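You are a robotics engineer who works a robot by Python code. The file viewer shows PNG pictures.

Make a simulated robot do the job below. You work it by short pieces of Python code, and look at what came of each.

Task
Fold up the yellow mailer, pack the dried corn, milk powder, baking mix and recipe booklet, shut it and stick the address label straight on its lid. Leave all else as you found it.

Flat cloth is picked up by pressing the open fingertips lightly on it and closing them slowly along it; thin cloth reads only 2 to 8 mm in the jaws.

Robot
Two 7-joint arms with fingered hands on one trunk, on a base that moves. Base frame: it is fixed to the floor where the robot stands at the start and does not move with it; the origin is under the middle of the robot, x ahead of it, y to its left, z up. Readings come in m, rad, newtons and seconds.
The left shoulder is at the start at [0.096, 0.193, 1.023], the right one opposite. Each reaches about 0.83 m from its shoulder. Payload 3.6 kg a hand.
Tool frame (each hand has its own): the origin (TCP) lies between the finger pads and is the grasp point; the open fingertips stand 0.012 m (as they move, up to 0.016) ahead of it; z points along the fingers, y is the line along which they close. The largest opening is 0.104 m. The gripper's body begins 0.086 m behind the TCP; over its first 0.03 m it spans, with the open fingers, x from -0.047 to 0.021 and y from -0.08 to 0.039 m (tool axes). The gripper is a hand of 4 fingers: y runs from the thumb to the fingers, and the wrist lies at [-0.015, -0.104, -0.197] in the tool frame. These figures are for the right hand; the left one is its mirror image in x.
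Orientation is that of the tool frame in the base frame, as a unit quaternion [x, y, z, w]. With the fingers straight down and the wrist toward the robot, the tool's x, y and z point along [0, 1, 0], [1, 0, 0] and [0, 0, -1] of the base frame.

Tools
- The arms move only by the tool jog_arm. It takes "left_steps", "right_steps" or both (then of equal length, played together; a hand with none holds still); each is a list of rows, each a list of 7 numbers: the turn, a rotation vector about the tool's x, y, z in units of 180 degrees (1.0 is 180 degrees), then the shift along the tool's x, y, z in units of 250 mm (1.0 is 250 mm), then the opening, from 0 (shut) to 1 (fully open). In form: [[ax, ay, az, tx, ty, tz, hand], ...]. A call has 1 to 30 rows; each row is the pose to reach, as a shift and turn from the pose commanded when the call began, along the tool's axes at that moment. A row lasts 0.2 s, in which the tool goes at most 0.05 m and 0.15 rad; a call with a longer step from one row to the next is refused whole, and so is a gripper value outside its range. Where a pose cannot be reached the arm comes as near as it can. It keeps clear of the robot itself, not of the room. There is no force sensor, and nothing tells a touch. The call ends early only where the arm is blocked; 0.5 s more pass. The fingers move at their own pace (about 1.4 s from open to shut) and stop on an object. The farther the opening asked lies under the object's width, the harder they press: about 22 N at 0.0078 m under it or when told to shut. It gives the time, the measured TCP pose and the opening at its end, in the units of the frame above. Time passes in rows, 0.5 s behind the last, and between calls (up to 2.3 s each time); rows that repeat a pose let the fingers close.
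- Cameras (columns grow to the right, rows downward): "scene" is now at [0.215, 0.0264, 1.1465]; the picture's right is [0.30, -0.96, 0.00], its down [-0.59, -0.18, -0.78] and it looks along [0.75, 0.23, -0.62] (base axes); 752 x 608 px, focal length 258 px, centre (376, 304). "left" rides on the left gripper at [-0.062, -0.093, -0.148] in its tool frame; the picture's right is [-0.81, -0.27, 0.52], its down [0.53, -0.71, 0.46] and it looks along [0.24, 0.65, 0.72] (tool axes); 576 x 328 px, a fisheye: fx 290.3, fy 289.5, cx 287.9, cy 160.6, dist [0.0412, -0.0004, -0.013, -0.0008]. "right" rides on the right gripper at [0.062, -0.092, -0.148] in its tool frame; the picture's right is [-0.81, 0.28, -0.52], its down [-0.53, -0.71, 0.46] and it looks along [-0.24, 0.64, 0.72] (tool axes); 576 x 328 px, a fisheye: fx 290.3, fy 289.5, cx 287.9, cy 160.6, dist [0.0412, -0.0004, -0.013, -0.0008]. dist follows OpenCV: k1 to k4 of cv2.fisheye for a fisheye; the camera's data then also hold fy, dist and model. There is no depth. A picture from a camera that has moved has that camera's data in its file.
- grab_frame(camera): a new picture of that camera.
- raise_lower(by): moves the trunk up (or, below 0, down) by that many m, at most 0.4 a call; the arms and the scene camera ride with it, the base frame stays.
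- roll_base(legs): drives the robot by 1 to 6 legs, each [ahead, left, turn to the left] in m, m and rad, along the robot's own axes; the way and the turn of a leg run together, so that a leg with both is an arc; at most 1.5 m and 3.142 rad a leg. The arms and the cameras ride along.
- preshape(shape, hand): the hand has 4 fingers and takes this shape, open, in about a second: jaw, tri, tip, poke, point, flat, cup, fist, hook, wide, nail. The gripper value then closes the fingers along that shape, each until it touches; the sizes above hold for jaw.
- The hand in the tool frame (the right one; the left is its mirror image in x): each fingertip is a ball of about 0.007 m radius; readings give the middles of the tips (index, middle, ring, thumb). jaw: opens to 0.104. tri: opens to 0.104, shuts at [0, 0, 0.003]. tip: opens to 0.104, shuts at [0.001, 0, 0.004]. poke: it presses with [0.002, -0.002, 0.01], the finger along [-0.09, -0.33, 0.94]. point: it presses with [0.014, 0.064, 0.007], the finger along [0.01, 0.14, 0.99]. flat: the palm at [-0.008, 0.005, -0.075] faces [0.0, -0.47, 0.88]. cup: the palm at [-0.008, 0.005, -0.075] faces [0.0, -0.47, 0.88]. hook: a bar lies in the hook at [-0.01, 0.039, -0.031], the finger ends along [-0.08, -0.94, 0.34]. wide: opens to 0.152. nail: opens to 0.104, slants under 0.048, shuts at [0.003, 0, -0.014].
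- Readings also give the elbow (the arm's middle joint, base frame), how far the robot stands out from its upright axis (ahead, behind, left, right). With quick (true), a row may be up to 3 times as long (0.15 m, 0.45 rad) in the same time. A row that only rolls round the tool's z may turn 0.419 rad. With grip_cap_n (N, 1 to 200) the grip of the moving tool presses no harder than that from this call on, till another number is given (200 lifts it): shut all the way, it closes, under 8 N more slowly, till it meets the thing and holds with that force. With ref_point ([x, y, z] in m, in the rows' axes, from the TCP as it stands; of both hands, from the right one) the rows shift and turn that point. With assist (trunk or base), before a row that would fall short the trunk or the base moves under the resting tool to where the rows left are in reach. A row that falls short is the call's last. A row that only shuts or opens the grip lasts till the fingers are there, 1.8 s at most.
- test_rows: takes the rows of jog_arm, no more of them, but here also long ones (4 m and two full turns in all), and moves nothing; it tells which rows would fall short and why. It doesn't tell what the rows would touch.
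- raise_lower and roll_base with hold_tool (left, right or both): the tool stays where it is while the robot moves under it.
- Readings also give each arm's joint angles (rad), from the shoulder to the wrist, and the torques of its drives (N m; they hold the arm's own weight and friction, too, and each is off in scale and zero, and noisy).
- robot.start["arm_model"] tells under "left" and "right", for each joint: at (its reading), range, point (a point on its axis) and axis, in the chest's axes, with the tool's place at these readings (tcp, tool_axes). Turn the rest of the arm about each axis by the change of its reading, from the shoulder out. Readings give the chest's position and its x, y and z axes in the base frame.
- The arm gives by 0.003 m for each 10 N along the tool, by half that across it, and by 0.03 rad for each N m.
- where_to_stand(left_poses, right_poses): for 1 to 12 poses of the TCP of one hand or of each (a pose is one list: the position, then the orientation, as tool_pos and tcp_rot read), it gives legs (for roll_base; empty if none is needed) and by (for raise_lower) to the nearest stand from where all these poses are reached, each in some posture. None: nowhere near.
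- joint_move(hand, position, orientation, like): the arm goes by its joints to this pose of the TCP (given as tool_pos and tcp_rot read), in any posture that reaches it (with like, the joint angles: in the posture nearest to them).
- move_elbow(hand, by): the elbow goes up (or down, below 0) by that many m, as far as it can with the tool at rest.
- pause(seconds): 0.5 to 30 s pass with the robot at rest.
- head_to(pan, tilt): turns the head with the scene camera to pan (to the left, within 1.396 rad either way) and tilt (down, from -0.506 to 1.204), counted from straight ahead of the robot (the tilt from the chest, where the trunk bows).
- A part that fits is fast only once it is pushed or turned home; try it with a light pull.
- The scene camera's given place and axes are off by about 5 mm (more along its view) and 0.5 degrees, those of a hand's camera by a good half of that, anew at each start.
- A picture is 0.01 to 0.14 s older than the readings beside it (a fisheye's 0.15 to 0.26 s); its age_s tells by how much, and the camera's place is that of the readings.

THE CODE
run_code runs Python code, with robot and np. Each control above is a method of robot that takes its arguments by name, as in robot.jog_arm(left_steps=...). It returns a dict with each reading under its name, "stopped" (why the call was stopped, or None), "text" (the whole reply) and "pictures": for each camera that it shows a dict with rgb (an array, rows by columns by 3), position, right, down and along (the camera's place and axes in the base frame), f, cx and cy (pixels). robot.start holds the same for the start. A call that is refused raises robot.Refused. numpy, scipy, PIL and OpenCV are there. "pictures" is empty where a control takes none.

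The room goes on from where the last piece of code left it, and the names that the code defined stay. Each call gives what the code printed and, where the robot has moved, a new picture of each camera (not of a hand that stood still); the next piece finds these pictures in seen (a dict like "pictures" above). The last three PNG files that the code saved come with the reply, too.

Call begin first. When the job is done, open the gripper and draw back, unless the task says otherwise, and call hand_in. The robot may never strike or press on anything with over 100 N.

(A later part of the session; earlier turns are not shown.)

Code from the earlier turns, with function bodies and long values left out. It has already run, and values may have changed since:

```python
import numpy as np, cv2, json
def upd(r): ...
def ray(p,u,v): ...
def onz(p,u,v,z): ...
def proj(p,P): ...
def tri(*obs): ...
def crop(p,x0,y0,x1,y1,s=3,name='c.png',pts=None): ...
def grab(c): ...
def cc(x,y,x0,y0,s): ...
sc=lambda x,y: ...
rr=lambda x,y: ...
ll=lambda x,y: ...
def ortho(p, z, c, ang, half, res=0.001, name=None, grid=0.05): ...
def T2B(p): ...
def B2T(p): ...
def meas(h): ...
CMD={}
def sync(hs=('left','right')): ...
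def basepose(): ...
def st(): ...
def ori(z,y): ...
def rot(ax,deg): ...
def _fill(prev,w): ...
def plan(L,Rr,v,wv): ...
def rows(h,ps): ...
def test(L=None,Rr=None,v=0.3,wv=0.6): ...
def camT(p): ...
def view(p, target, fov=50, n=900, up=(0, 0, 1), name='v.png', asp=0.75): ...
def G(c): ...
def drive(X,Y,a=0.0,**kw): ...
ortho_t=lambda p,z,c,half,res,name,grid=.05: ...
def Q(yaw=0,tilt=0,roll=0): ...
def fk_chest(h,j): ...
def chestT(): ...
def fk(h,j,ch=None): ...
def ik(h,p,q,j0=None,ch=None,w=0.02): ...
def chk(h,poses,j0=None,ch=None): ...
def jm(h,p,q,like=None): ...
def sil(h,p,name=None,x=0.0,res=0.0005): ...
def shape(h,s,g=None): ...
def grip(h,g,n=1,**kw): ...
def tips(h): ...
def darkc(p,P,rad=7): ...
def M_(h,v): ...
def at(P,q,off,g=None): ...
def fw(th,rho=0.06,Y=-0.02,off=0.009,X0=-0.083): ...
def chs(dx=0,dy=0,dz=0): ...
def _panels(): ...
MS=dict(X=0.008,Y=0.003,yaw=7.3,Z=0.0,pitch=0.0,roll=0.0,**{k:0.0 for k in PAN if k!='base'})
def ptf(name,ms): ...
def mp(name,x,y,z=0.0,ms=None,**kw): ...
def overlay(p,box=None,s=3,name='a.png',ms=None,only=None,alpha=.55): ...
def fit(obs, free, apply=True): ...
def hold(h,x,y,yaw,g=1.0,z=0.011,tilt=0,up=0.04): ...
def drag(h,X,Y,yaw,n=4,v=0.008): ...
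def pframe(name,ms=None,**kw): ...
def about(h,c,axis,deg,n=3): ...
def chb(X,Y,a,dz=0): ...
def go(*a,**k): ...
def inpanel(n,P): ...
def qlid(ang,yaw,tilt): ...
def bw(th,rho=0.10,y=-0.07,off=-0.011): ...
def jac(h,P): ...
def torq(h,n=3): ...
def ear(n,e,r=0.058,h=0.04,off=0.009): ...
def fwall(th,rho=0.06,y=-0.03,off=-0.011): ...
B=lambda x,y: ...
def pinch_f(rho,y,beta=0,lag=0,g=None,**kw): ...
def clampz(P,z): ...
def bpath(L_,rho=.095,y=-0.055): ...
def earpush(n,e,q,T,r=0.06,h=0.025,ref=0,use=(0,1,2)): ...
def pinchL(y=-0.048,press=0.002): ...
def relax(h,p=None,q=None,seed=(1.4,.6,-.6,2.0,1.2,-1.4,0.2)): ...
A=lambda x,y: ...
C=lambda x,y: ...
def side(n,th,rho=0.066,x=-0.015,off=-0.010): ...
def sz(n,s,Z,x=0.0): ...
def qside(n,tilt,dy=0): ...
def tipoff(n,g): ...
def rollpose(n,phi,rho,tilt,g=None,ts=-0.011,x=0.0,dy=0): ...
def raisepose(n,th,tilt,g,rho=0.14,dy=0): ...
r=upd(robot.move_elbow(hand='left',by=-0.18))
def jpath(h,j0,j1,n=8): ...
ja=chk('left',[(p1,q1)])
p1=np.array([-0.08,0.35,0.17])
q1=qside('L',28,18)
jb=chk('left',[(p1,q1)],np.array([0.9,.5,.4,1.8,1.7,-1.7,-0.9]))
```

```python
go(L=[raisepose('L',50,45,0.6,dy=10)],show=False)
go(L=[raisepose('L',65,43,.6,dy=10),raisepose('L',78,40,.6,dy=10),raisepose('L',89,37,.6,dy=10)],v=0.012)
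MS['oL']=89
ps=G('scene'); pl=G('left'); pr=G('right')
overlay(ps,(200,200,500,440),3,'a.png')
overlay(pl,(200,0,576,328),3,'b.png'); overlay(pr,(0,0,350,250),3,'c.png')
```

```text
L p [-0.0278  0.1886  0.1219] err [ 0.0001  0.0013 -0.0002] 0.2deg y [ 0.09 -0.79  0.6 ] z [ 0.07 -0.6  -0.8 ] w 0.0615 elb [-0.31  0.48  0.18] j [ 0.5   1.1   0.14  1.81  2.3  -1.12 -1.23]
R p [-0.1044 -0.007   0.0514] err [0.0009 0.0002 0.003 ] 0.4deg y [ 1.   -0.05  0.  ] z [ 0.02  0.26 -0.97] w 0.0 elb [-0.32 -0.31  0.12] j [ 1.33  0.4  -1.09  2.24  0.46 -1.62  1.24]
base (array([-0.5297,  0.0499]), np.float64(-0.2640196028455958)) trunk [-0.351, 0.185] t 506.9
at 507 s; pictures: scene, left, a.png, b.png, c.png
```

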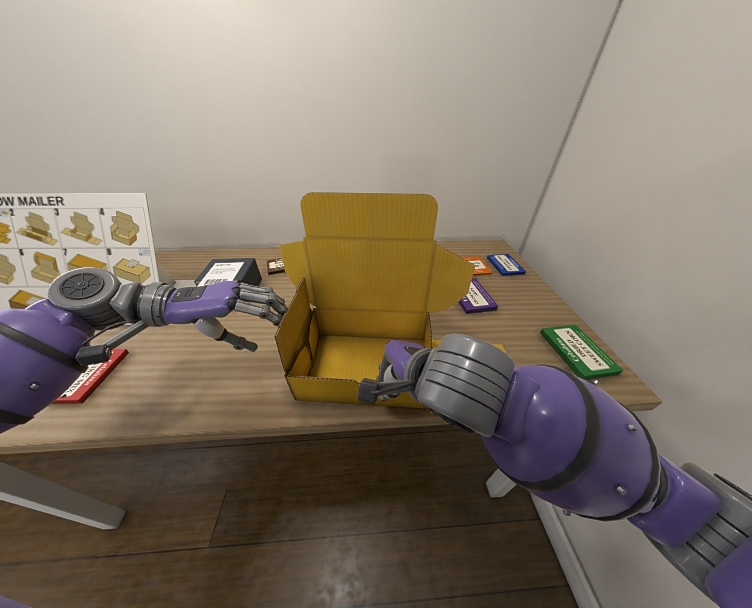

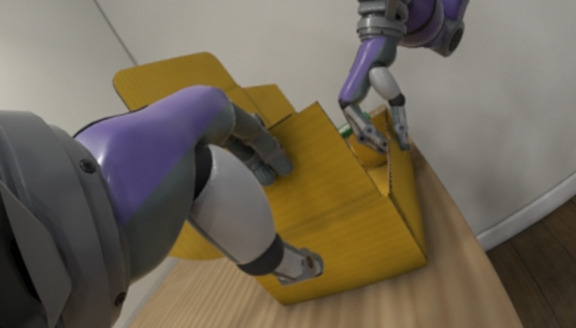

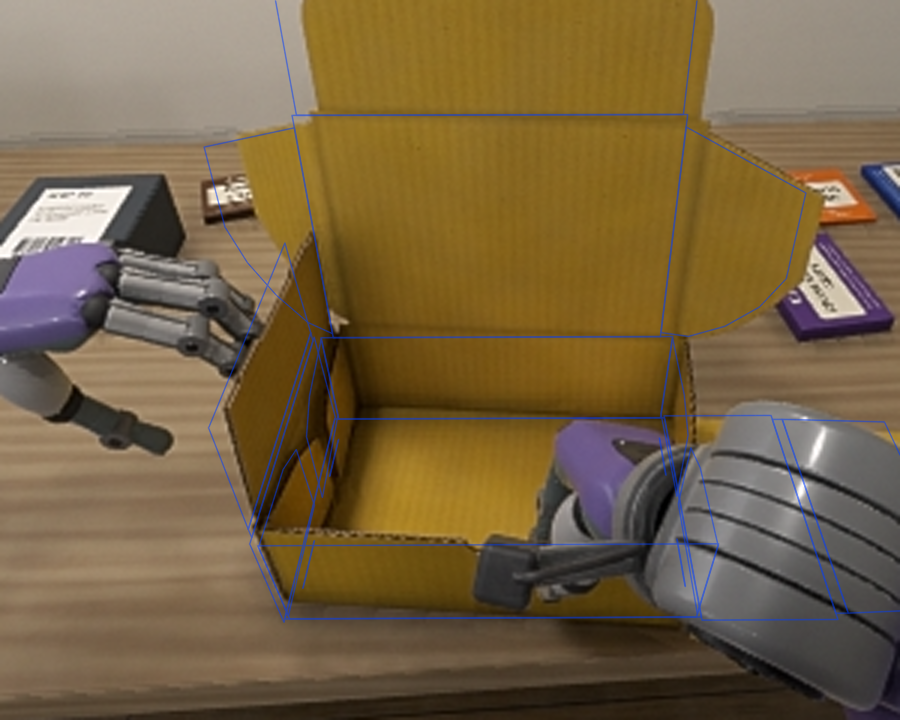

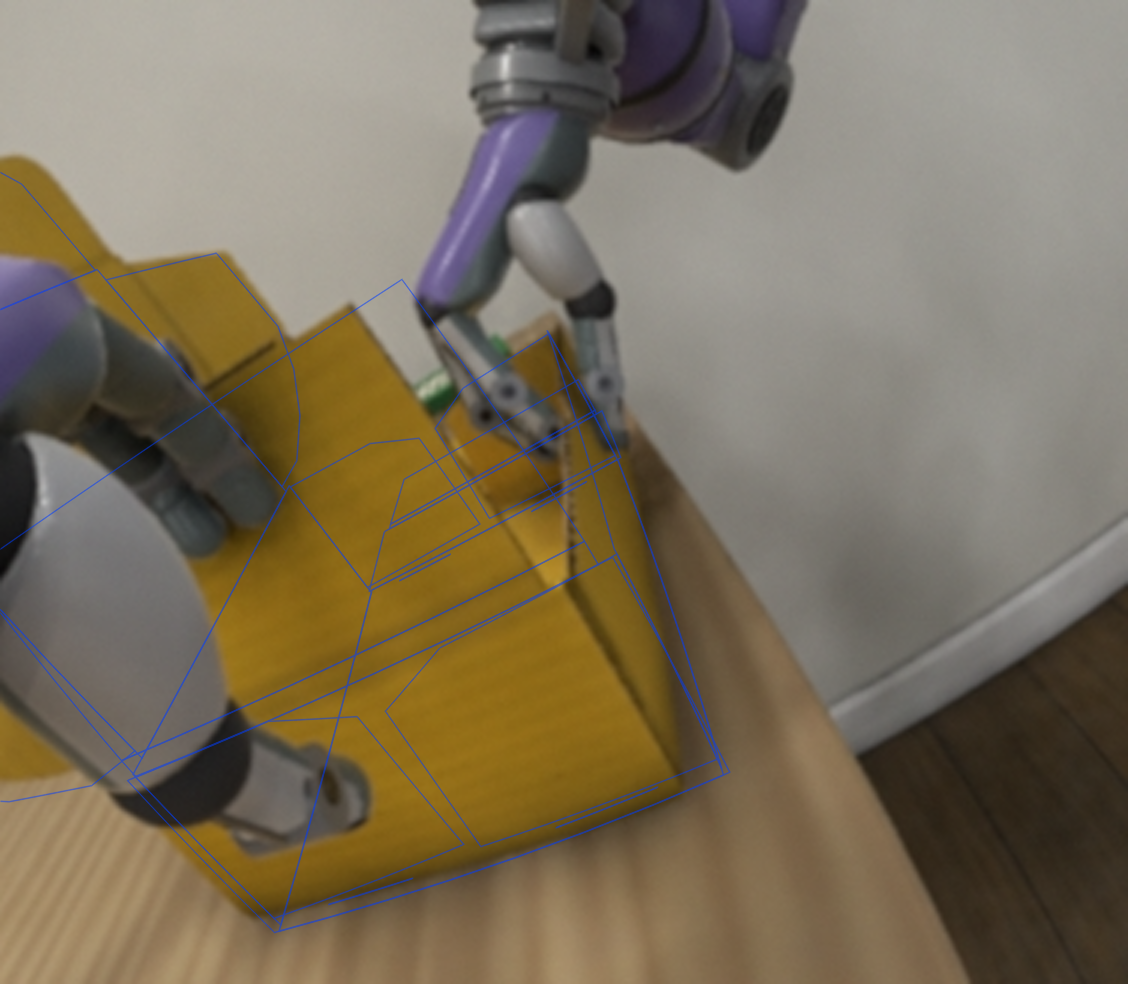

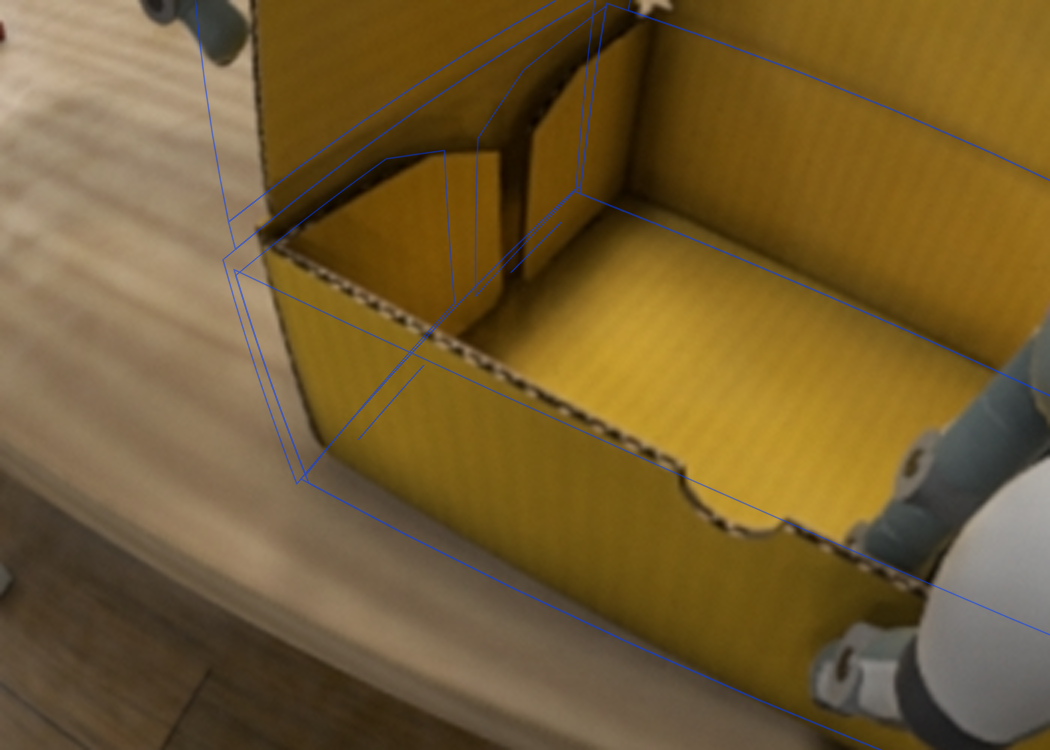

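```python
obs=[(ps,*cc(316,113,200,200,3),'lid',.3205,.111),(ps,*cc(704,121,200,200,3),'lid',.3205,-.111),
(ps,*cc(285,596,200,200,3),'oL',-.082,.125),(ps,*cc(226,409,200,200,3),'iL',-.075,.2905),(ps,*cc(313,234,200,200,3),'iL',.075,.2905),
(pl,*cc(680,790,200,0,3),'oL',-.082,.125),(pl,*cc(250,915,200,0,3),'oL',.082,.125),(pl,*cc(565,585,200,0,3),'oL',-.082,.2065),(pl,*cc(350,305,200,0,3),'iL',-.075,.2905)]
fit(obs,['X','Y','yaw','oL','sL','lid'])
overlay(ps,(200,200,500,440),3,'a.png')
overlay(pl,(200,0,576,328),3,'b.png'); overlay(pr,(0,0,350,250),3,'c.png')
```

```text
{'X': -0.0158, 'Y': 0.0146, 'yaw': -7.1456, 'oL': 88.4099, 'sL': 4.0613, 'lid': 0.5324} res [ 0.1 -0.5  0.4  0.5  1.2  1.3  0.3 -1.2 -0.  -1.3  1.6  0.5  0.5  0.9 -1.1 -0.1  0.9  1.3]
at 507 s; pictures: a.png, b.png, c.png
```

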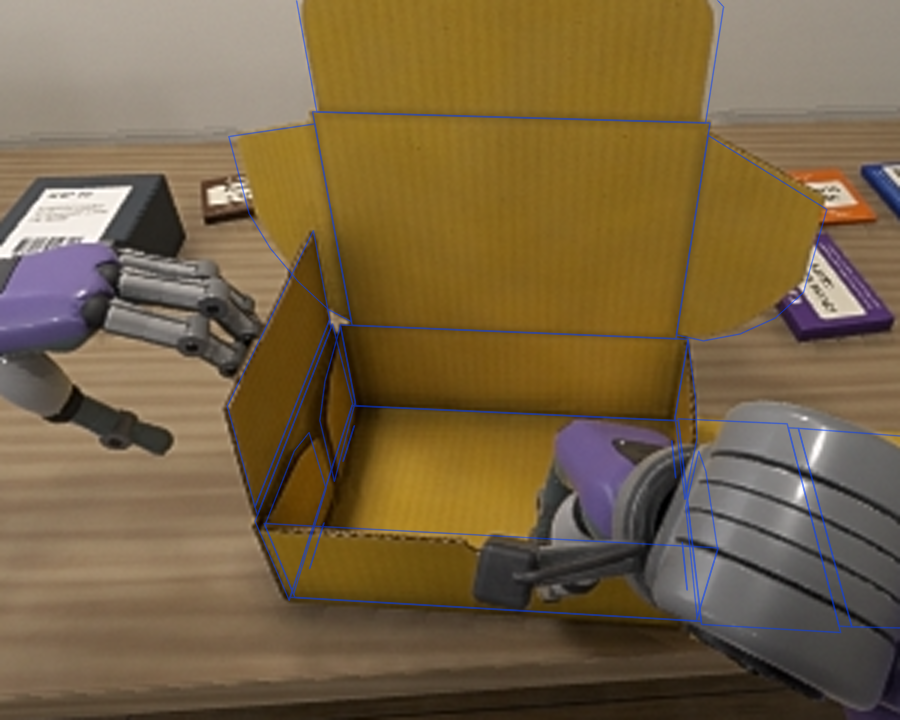

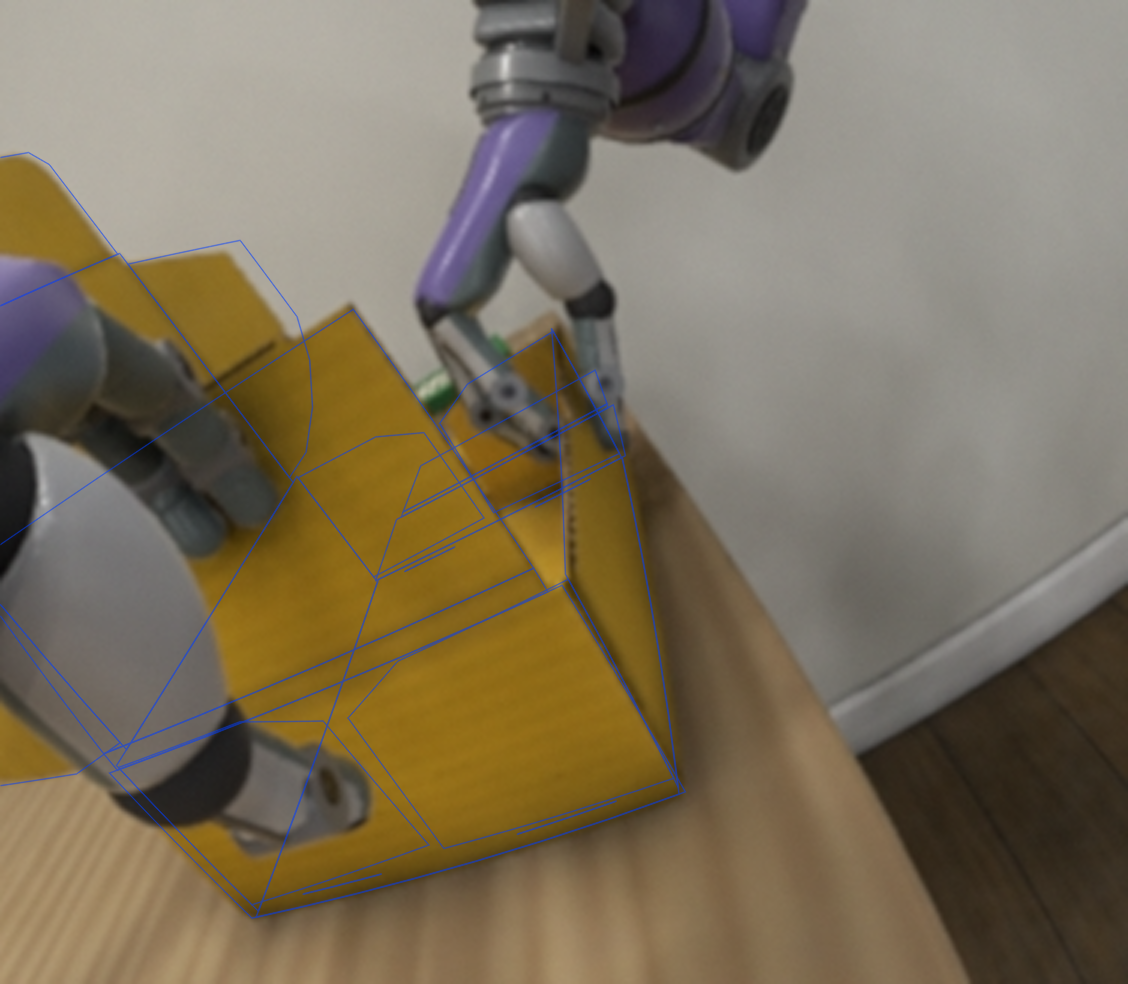

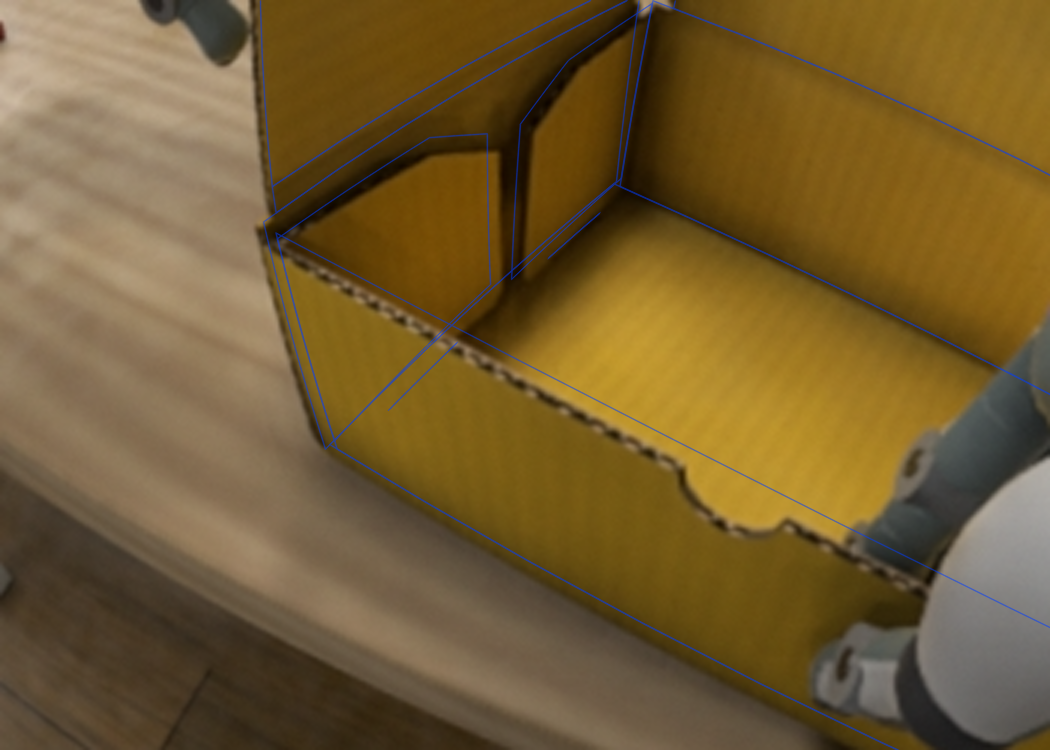

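```python
go(L=[rollpose('L',-4,.064,37,.6,x=-0.02,dy=6),rollpose('L',-2,.064,37,.6,x=-0.048,dy=4)],v=0.012,show=False)
go(L=[rollpose('L',ph,.064,tl,.6,x=-0.048,dy=3) for ph,tl in ((15,35),(30,32),(45,29),(60,26))],v=0.008)
MS['sL']=60
ps=G('scene'); pl=G('left'); pr=G('right')
overlay(ps,(200,200,500,440),3,'a.png')
overlay(pl,(200,0,576,328),3,'b.png'); overlay(pr,(0,0,350,250),3,'c.png')
```

```text
L p [-0.0632  0.1274  0.1099] err [-0.0002 -0.0002 -0.0003] 0.7deg y [-0.06 -0.89  0.45] z [-0.04 -0.45 -0.89] w 0.063 elb [-0.27  0.47  0.19] j [ 0.81  1.12 -0.2   1.94  2.1  -1.15 -1.04]
R p [-0.105  -0.0062  0.0509] err [0.0003 0.001  0.0025] 0.6deg y [ 1.   -0.05  0.01] z [ 0.02  0.26 -0.97] w 0.0 elb [-0.32 -0.31  0.12] j [ 1.33  0.4  -1.09  2.24  0.46 -1.62  1.24]
base (array([-0.5297,  0.0499]), np.float64(-0.2640196028455958)) trunk [-0.351, 0.185] t 510.8
at 511 s; pictures: scene, left, a.png, b.png, c.png
```

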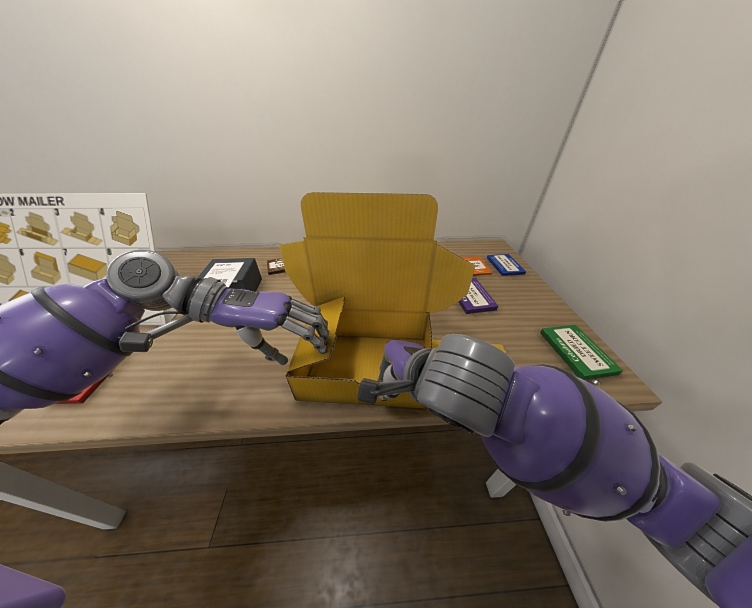

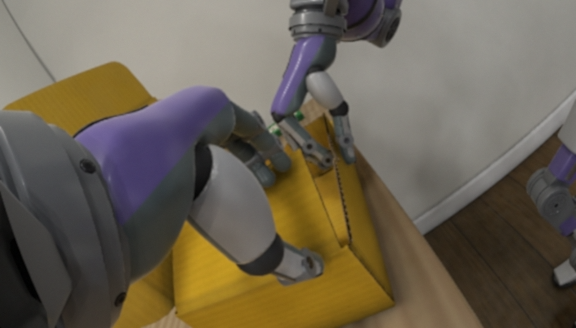

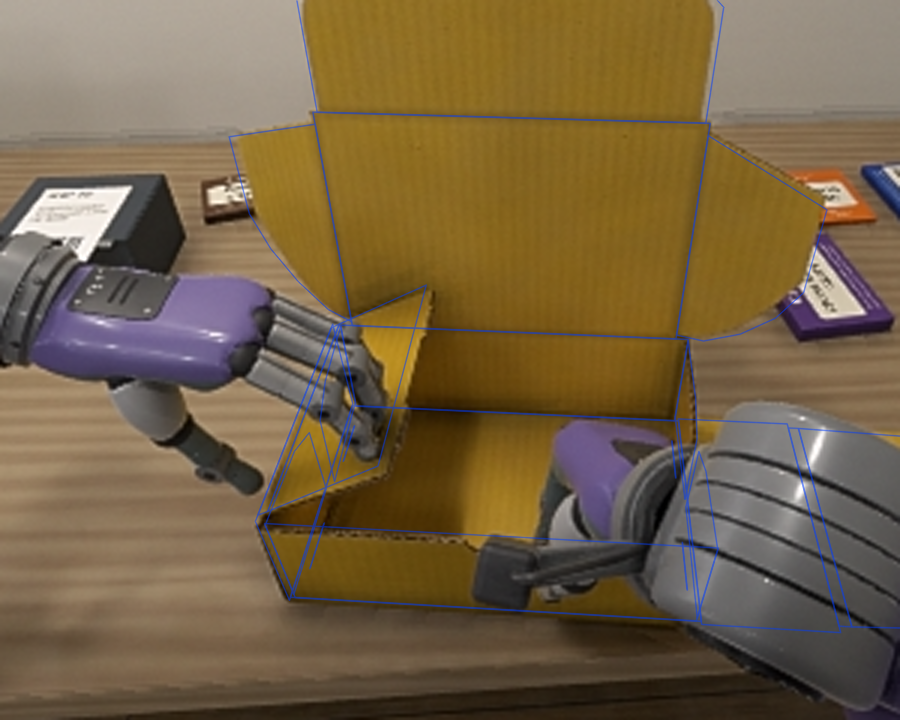

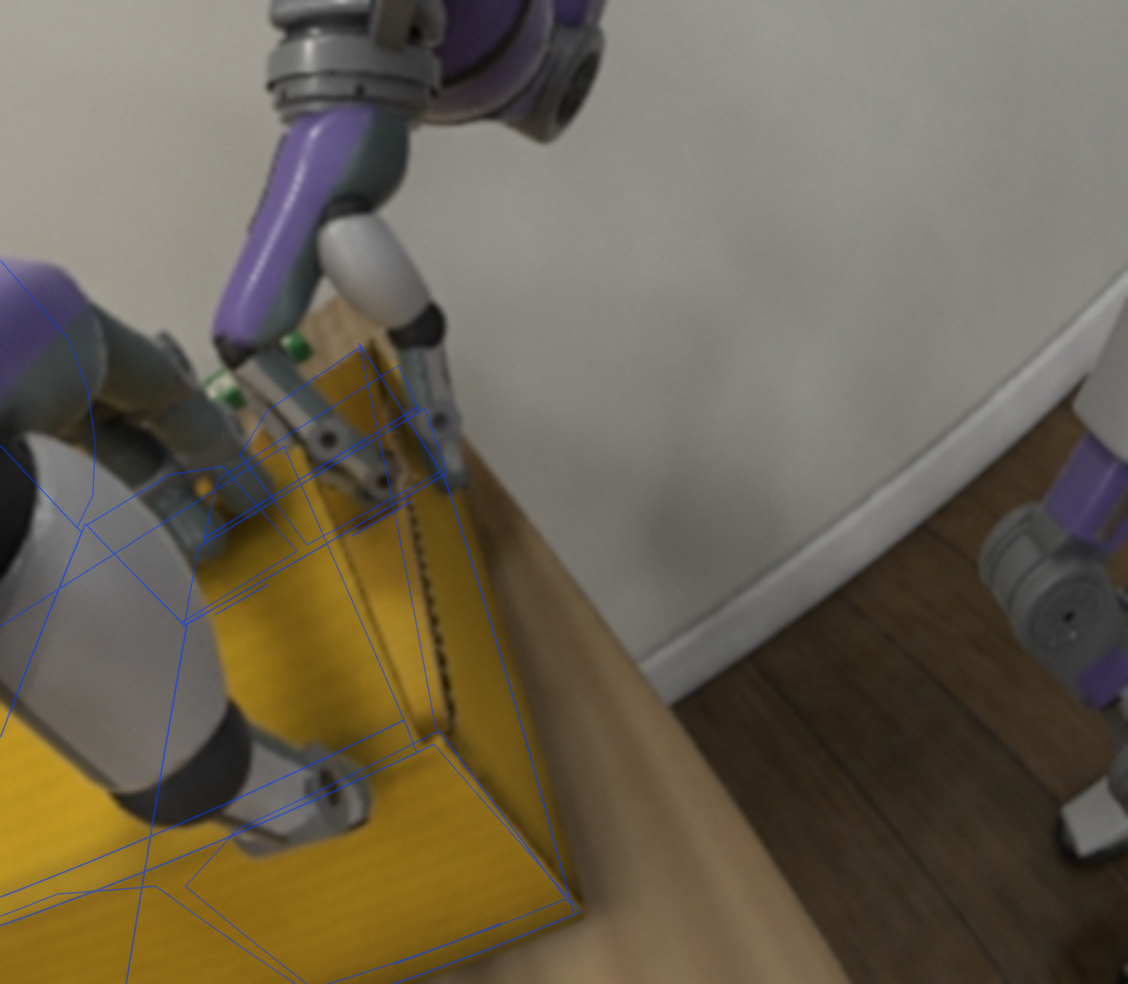

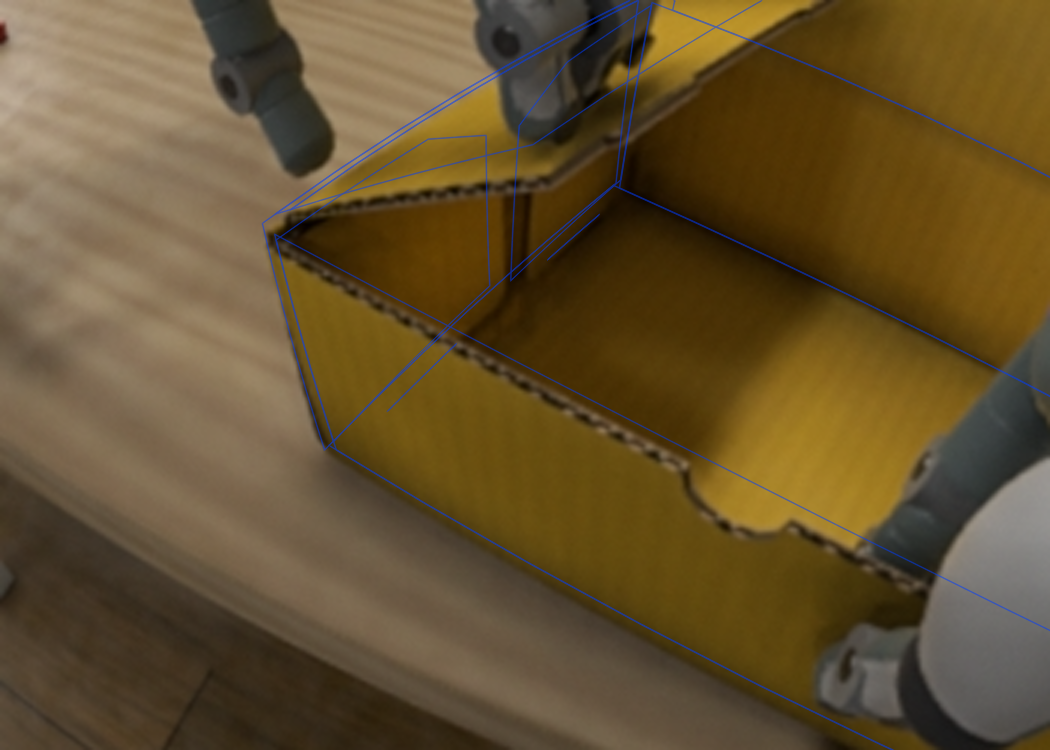

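```python
go(L=[rollpose('L',75,.060,23,.6,x=-0.04,dy=2),rollpose('L',90,.057,20,.6,x=-0.028),rollpose('L',105,.055,18,.6,x=-0.018),rollpose('L',120,.055,16,ts=-0.012,x=-0.01)],v=0.006)
MS['sL']=85; MS['iL']=35; MS['oL']=90
print(tips('left').round(3), inpanel('base',tips('left')[3]) if 0 else '')
ps=G('scene'); pl=G('left'); pr=G('right')
overlay(ps,(200,200,500,440),3,'a.png')
overlay(pl,(200,0,576,328),3,'b.png'); overlay(pr,(0,0,350,250),3,'c.png')
```

```text
L p [-0.0245  0.1197  0.0593] err [-0.0006  0.0007  0.0015] 0.3deg y [-0.12 -0.95  0.28] z [-0.04 -0.27 -0.96] w 0.0548 elb [-0.23  0.43  0.17] j [ 1.06  0.97 -0.44  1.76  1.87 -1.3  -1.03]
R p [-0.1052 -0.0063  0.051 ] err [0.0002 0.0009 0.0026] 0.6deg y [ 1.   -0.05  0.01] z [ 0.02  0.26 -0.97] w 0.0 elb [-0.32 -0.31  0.12] j [ 1.33  0.4  -1.09  2.24  0.46 -1.62  1.24]
base (array([-0.5297,  0.0499]), np.float64(-0.2630196028455958)) trunk [-0.351, 0.185] t 514.0
[[-0.034  0.087  0.065]
 [-0.018  0.083  0.065]
 [-0.001  0.087  0.067]
 [-0.021  0.152  0.046]]
at 514 s; pictures: scene, left, a.png, b.png, c.png
```

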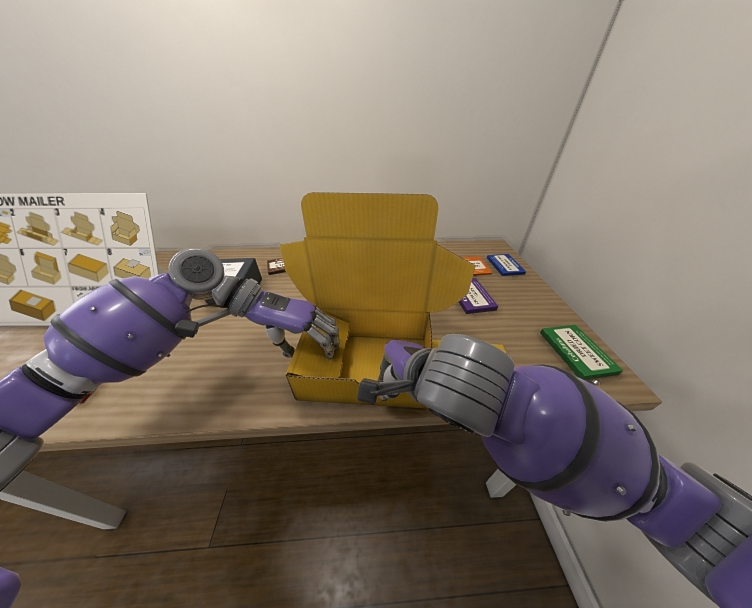

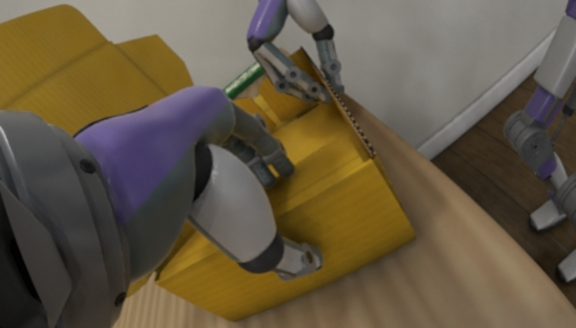

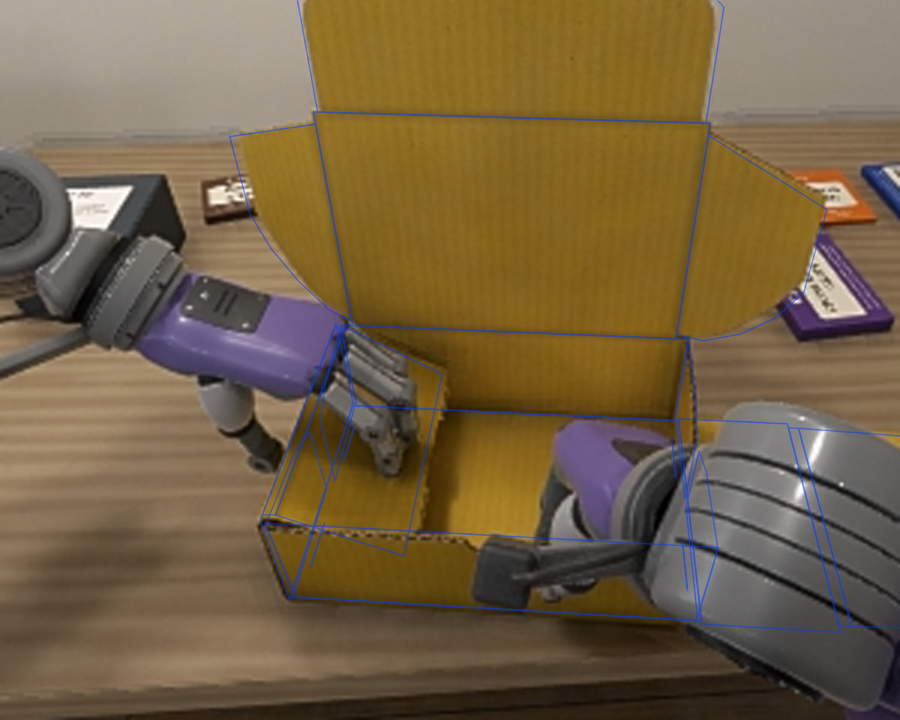

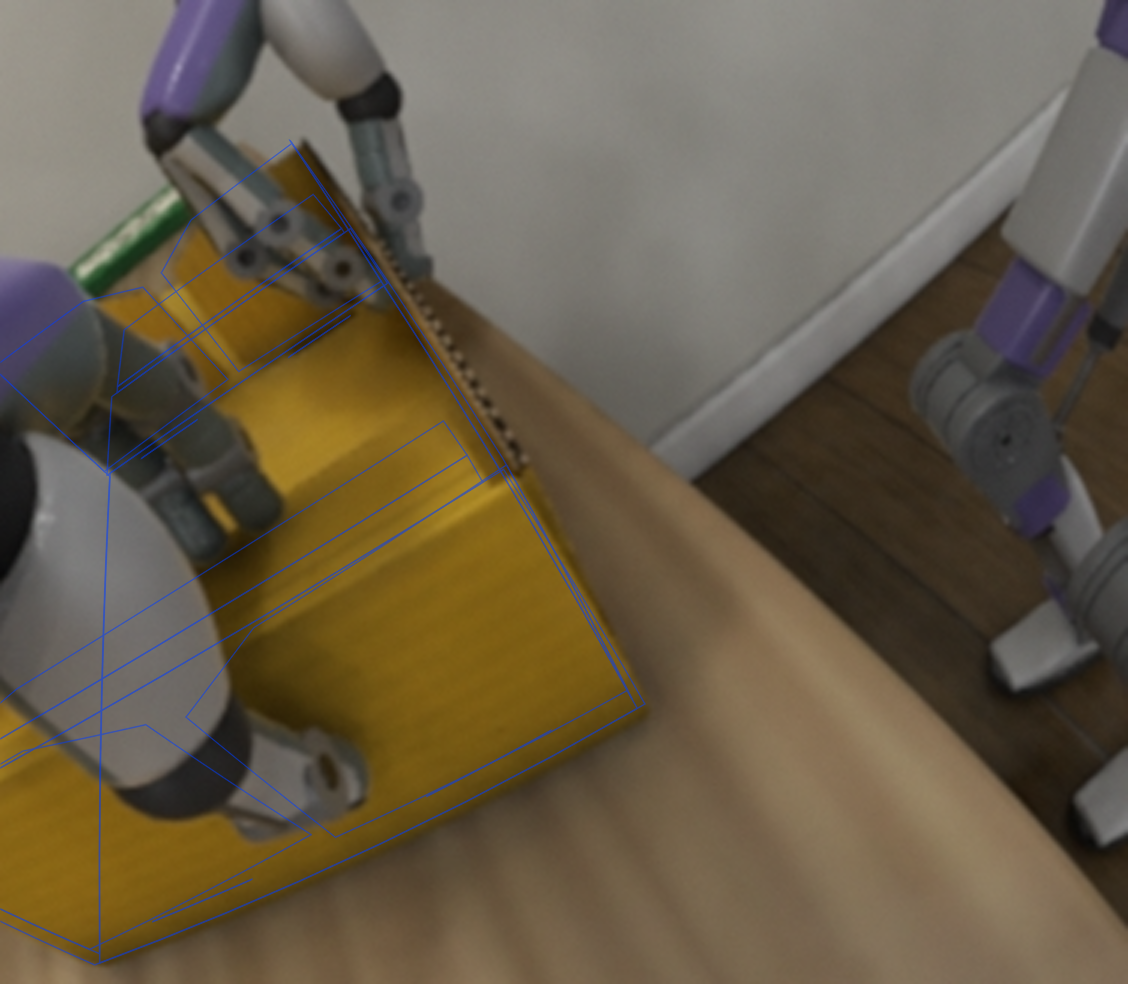

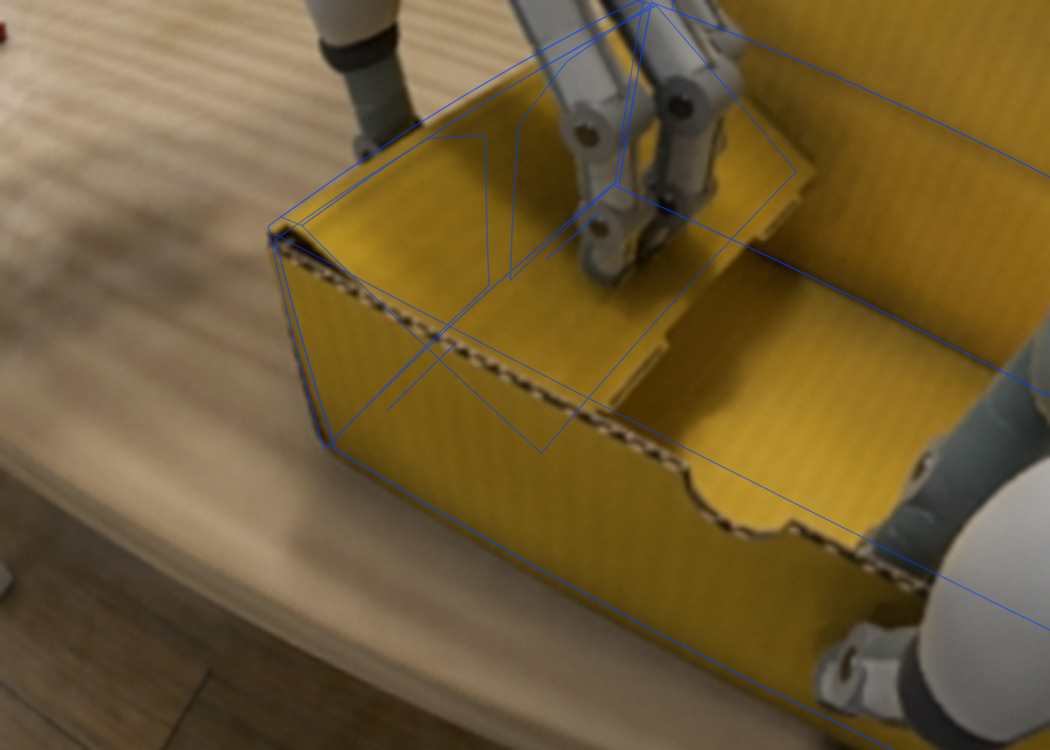

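```python
go(L=[rollpose('L',135,.054,13,ts=-0.011,x=-0.004),rollpose('L',150,.053,10,ts=-0.010,x=0),rollpose('L',165,.053,6,ts=-0.009,x=0)],v=0.004)
MS['sL']=90; MS['iL']=75
print(tips('left').round(3),CMD['left'][2])
ps=G('scene'); pl=G('left'); pr=G('right')
crop(ps,250,280,450,430,5,'a.png')
crop(pr,50,0,350,250,4,'c.png')
```

```text
L p [-0.0143  0.1303  0.0366] err [-0.0018  0.0005 -0.    ] 0.2deg y [-0.12 -0.99  0.11] z [-0.02 -0.1  -0.99] w 0.0344 elb [-0.21  0.42  0.17] j [ 1.15  0.95 -0.53  1.74  1.71 -1.36 -0.97]
R p [-0.105  -0.0065  0.0509] err [0.0003 0.0007 0.0025] 0.5deg y [ 1.   -0.05  0.01] z [ 0.02  0.26 -0.97] w 0.0 elb [-0.32 -0.31  0.12] j [ 1.33  0.4  -1.09  2.24  0.46 -1.62  1.24]
base (array([-0.5297,  0.0499]), np.float64(-0.2640196028455958)) trunk [-0.351, 0.185] t 516.1
[[-0.023  0.111  0.035]
 [-0.007  0.106  0.036]
 [ 0.009  0.103  0.039]
 [-0.013  0.151  0.032]] 0.22713768203135187
at 517 s; pictures: scene, left, a.png, c.png
```

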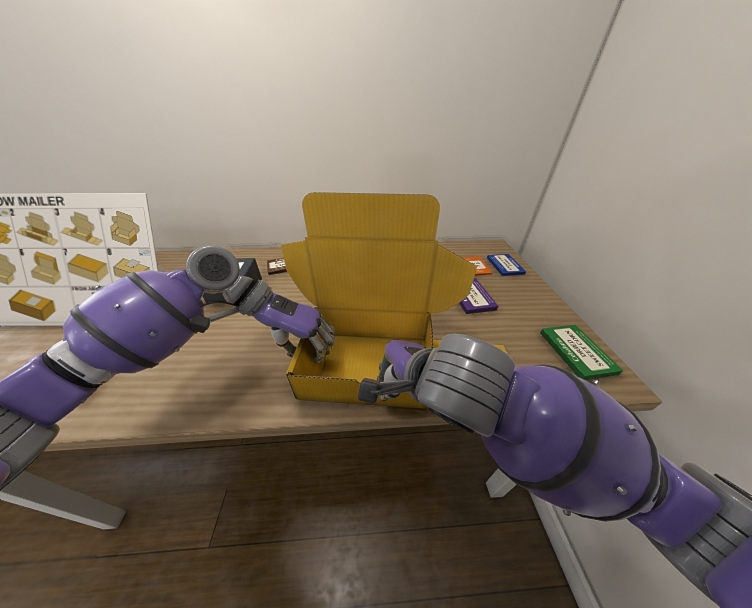

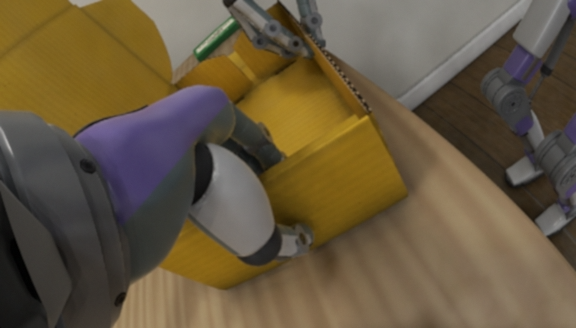

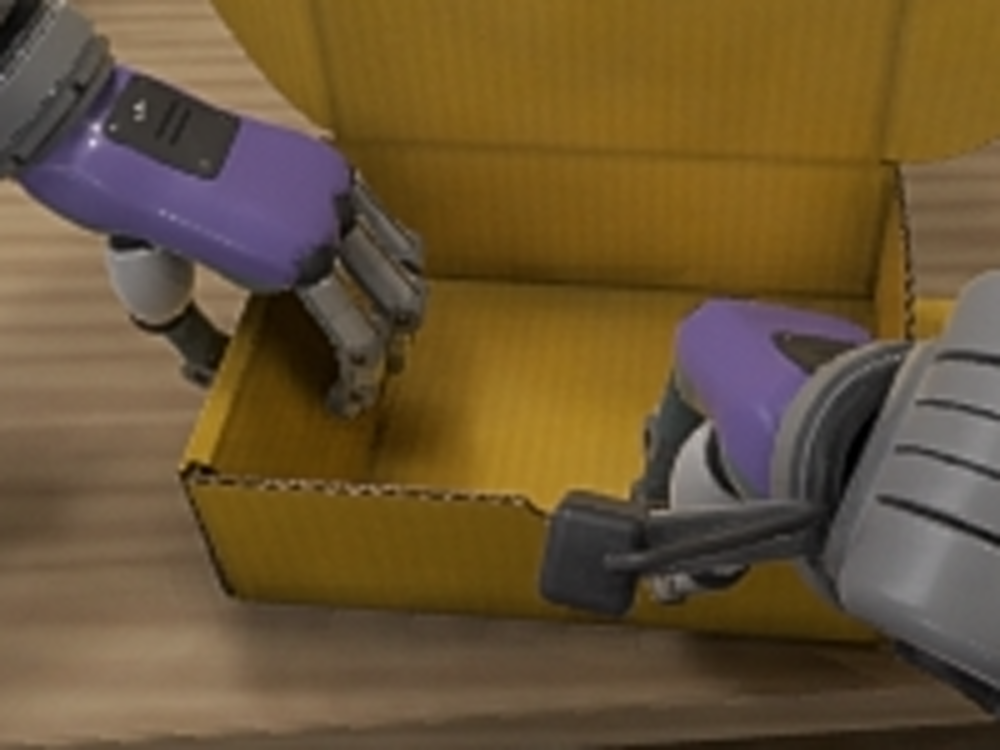

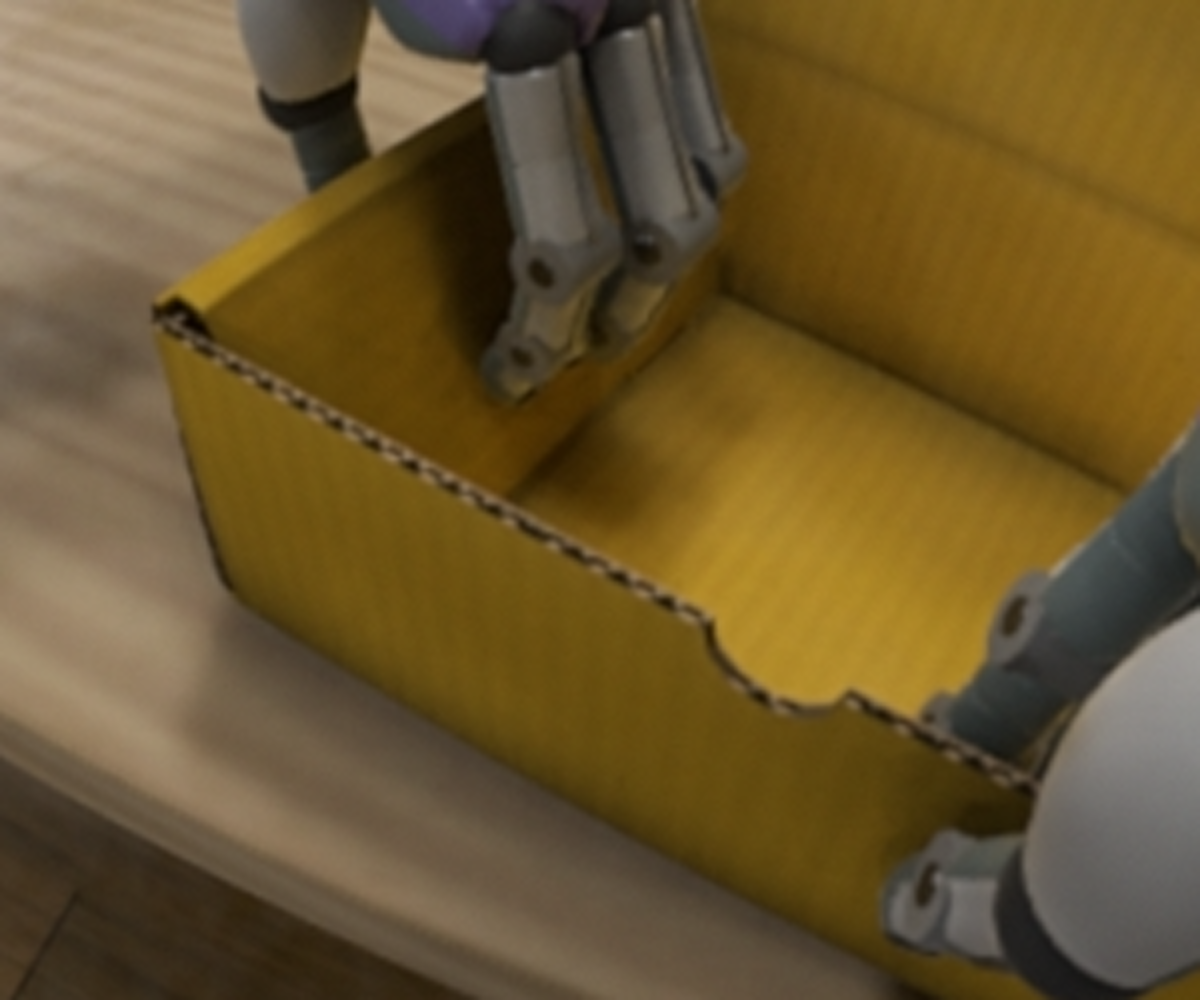

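```python
print(grip('left',0.2,n=3),tips('left').round(4))
go(L=[(sz('L',0.009,0.033,-0.008),qside('L',3),0.1)],v=0.003)
print(tips('left').round(4))
print(grip('left',0.0,n=4),tips('left').round(4))
ps=G('scene'); pl=G('left'); pr=G('right')
crop(ps,250,280,450,430,5,'a.png')
crop(pr,50,0,350,250,4,'c.png')
```

```text
0.0245 [[-0.0197  0.1147  0.0358]
 [-0.0027  0.1105  0.0366]
 [ 0.0128  0.1101  0.0406]
 [-0.0108  0.1488  0.0332]]
L p [-0.0103  0.1295  0.0391] err [-0.001  -0.0012  0.0061] 0.6deg y [-0.13 -0.99  0.06] z [-0.   -0.06 -1.  ] w 0.0219 elb [-0.21  0.42  0.17] j [ 1.18  0.94 -0.56  1.73  1.67 -1.38 -0.95]
R p [-0.1048 -0.0075  0.051 ] err [ 0.0006 -0.0003  0.0026] 0.7deg y [ 1.   -0.05  0.01] z [ 0.02  0.26 -0.97] w 0.0 elb [-0.32 -0.31  0.11] j [ 1.33  0.4  -1.09  2.24  0.46 -1.62  1.24]
base (array([-0.5297,  0.0499]), np.float64(-0.2640196028455958)) trunk [-0.351, 0.185] t 518.5
[[-0.0185  0.1151  0.0374]
 [-0.0023  0.1111  0.037 ]
 [ 0.0143  0.1097  0.0416]
 [-0.0093  0.1463  0.0355]]
0.0218 [[-0.0168  0.1163  0.0349]
 [ 0.0004  0.1122  0.036 ]
 [ 0.0161  0.1109  0.0392]
 [-0.0075  0.1475  0.033 ]]
at 520 s; pictures: scene, left, a.png, c.png
```

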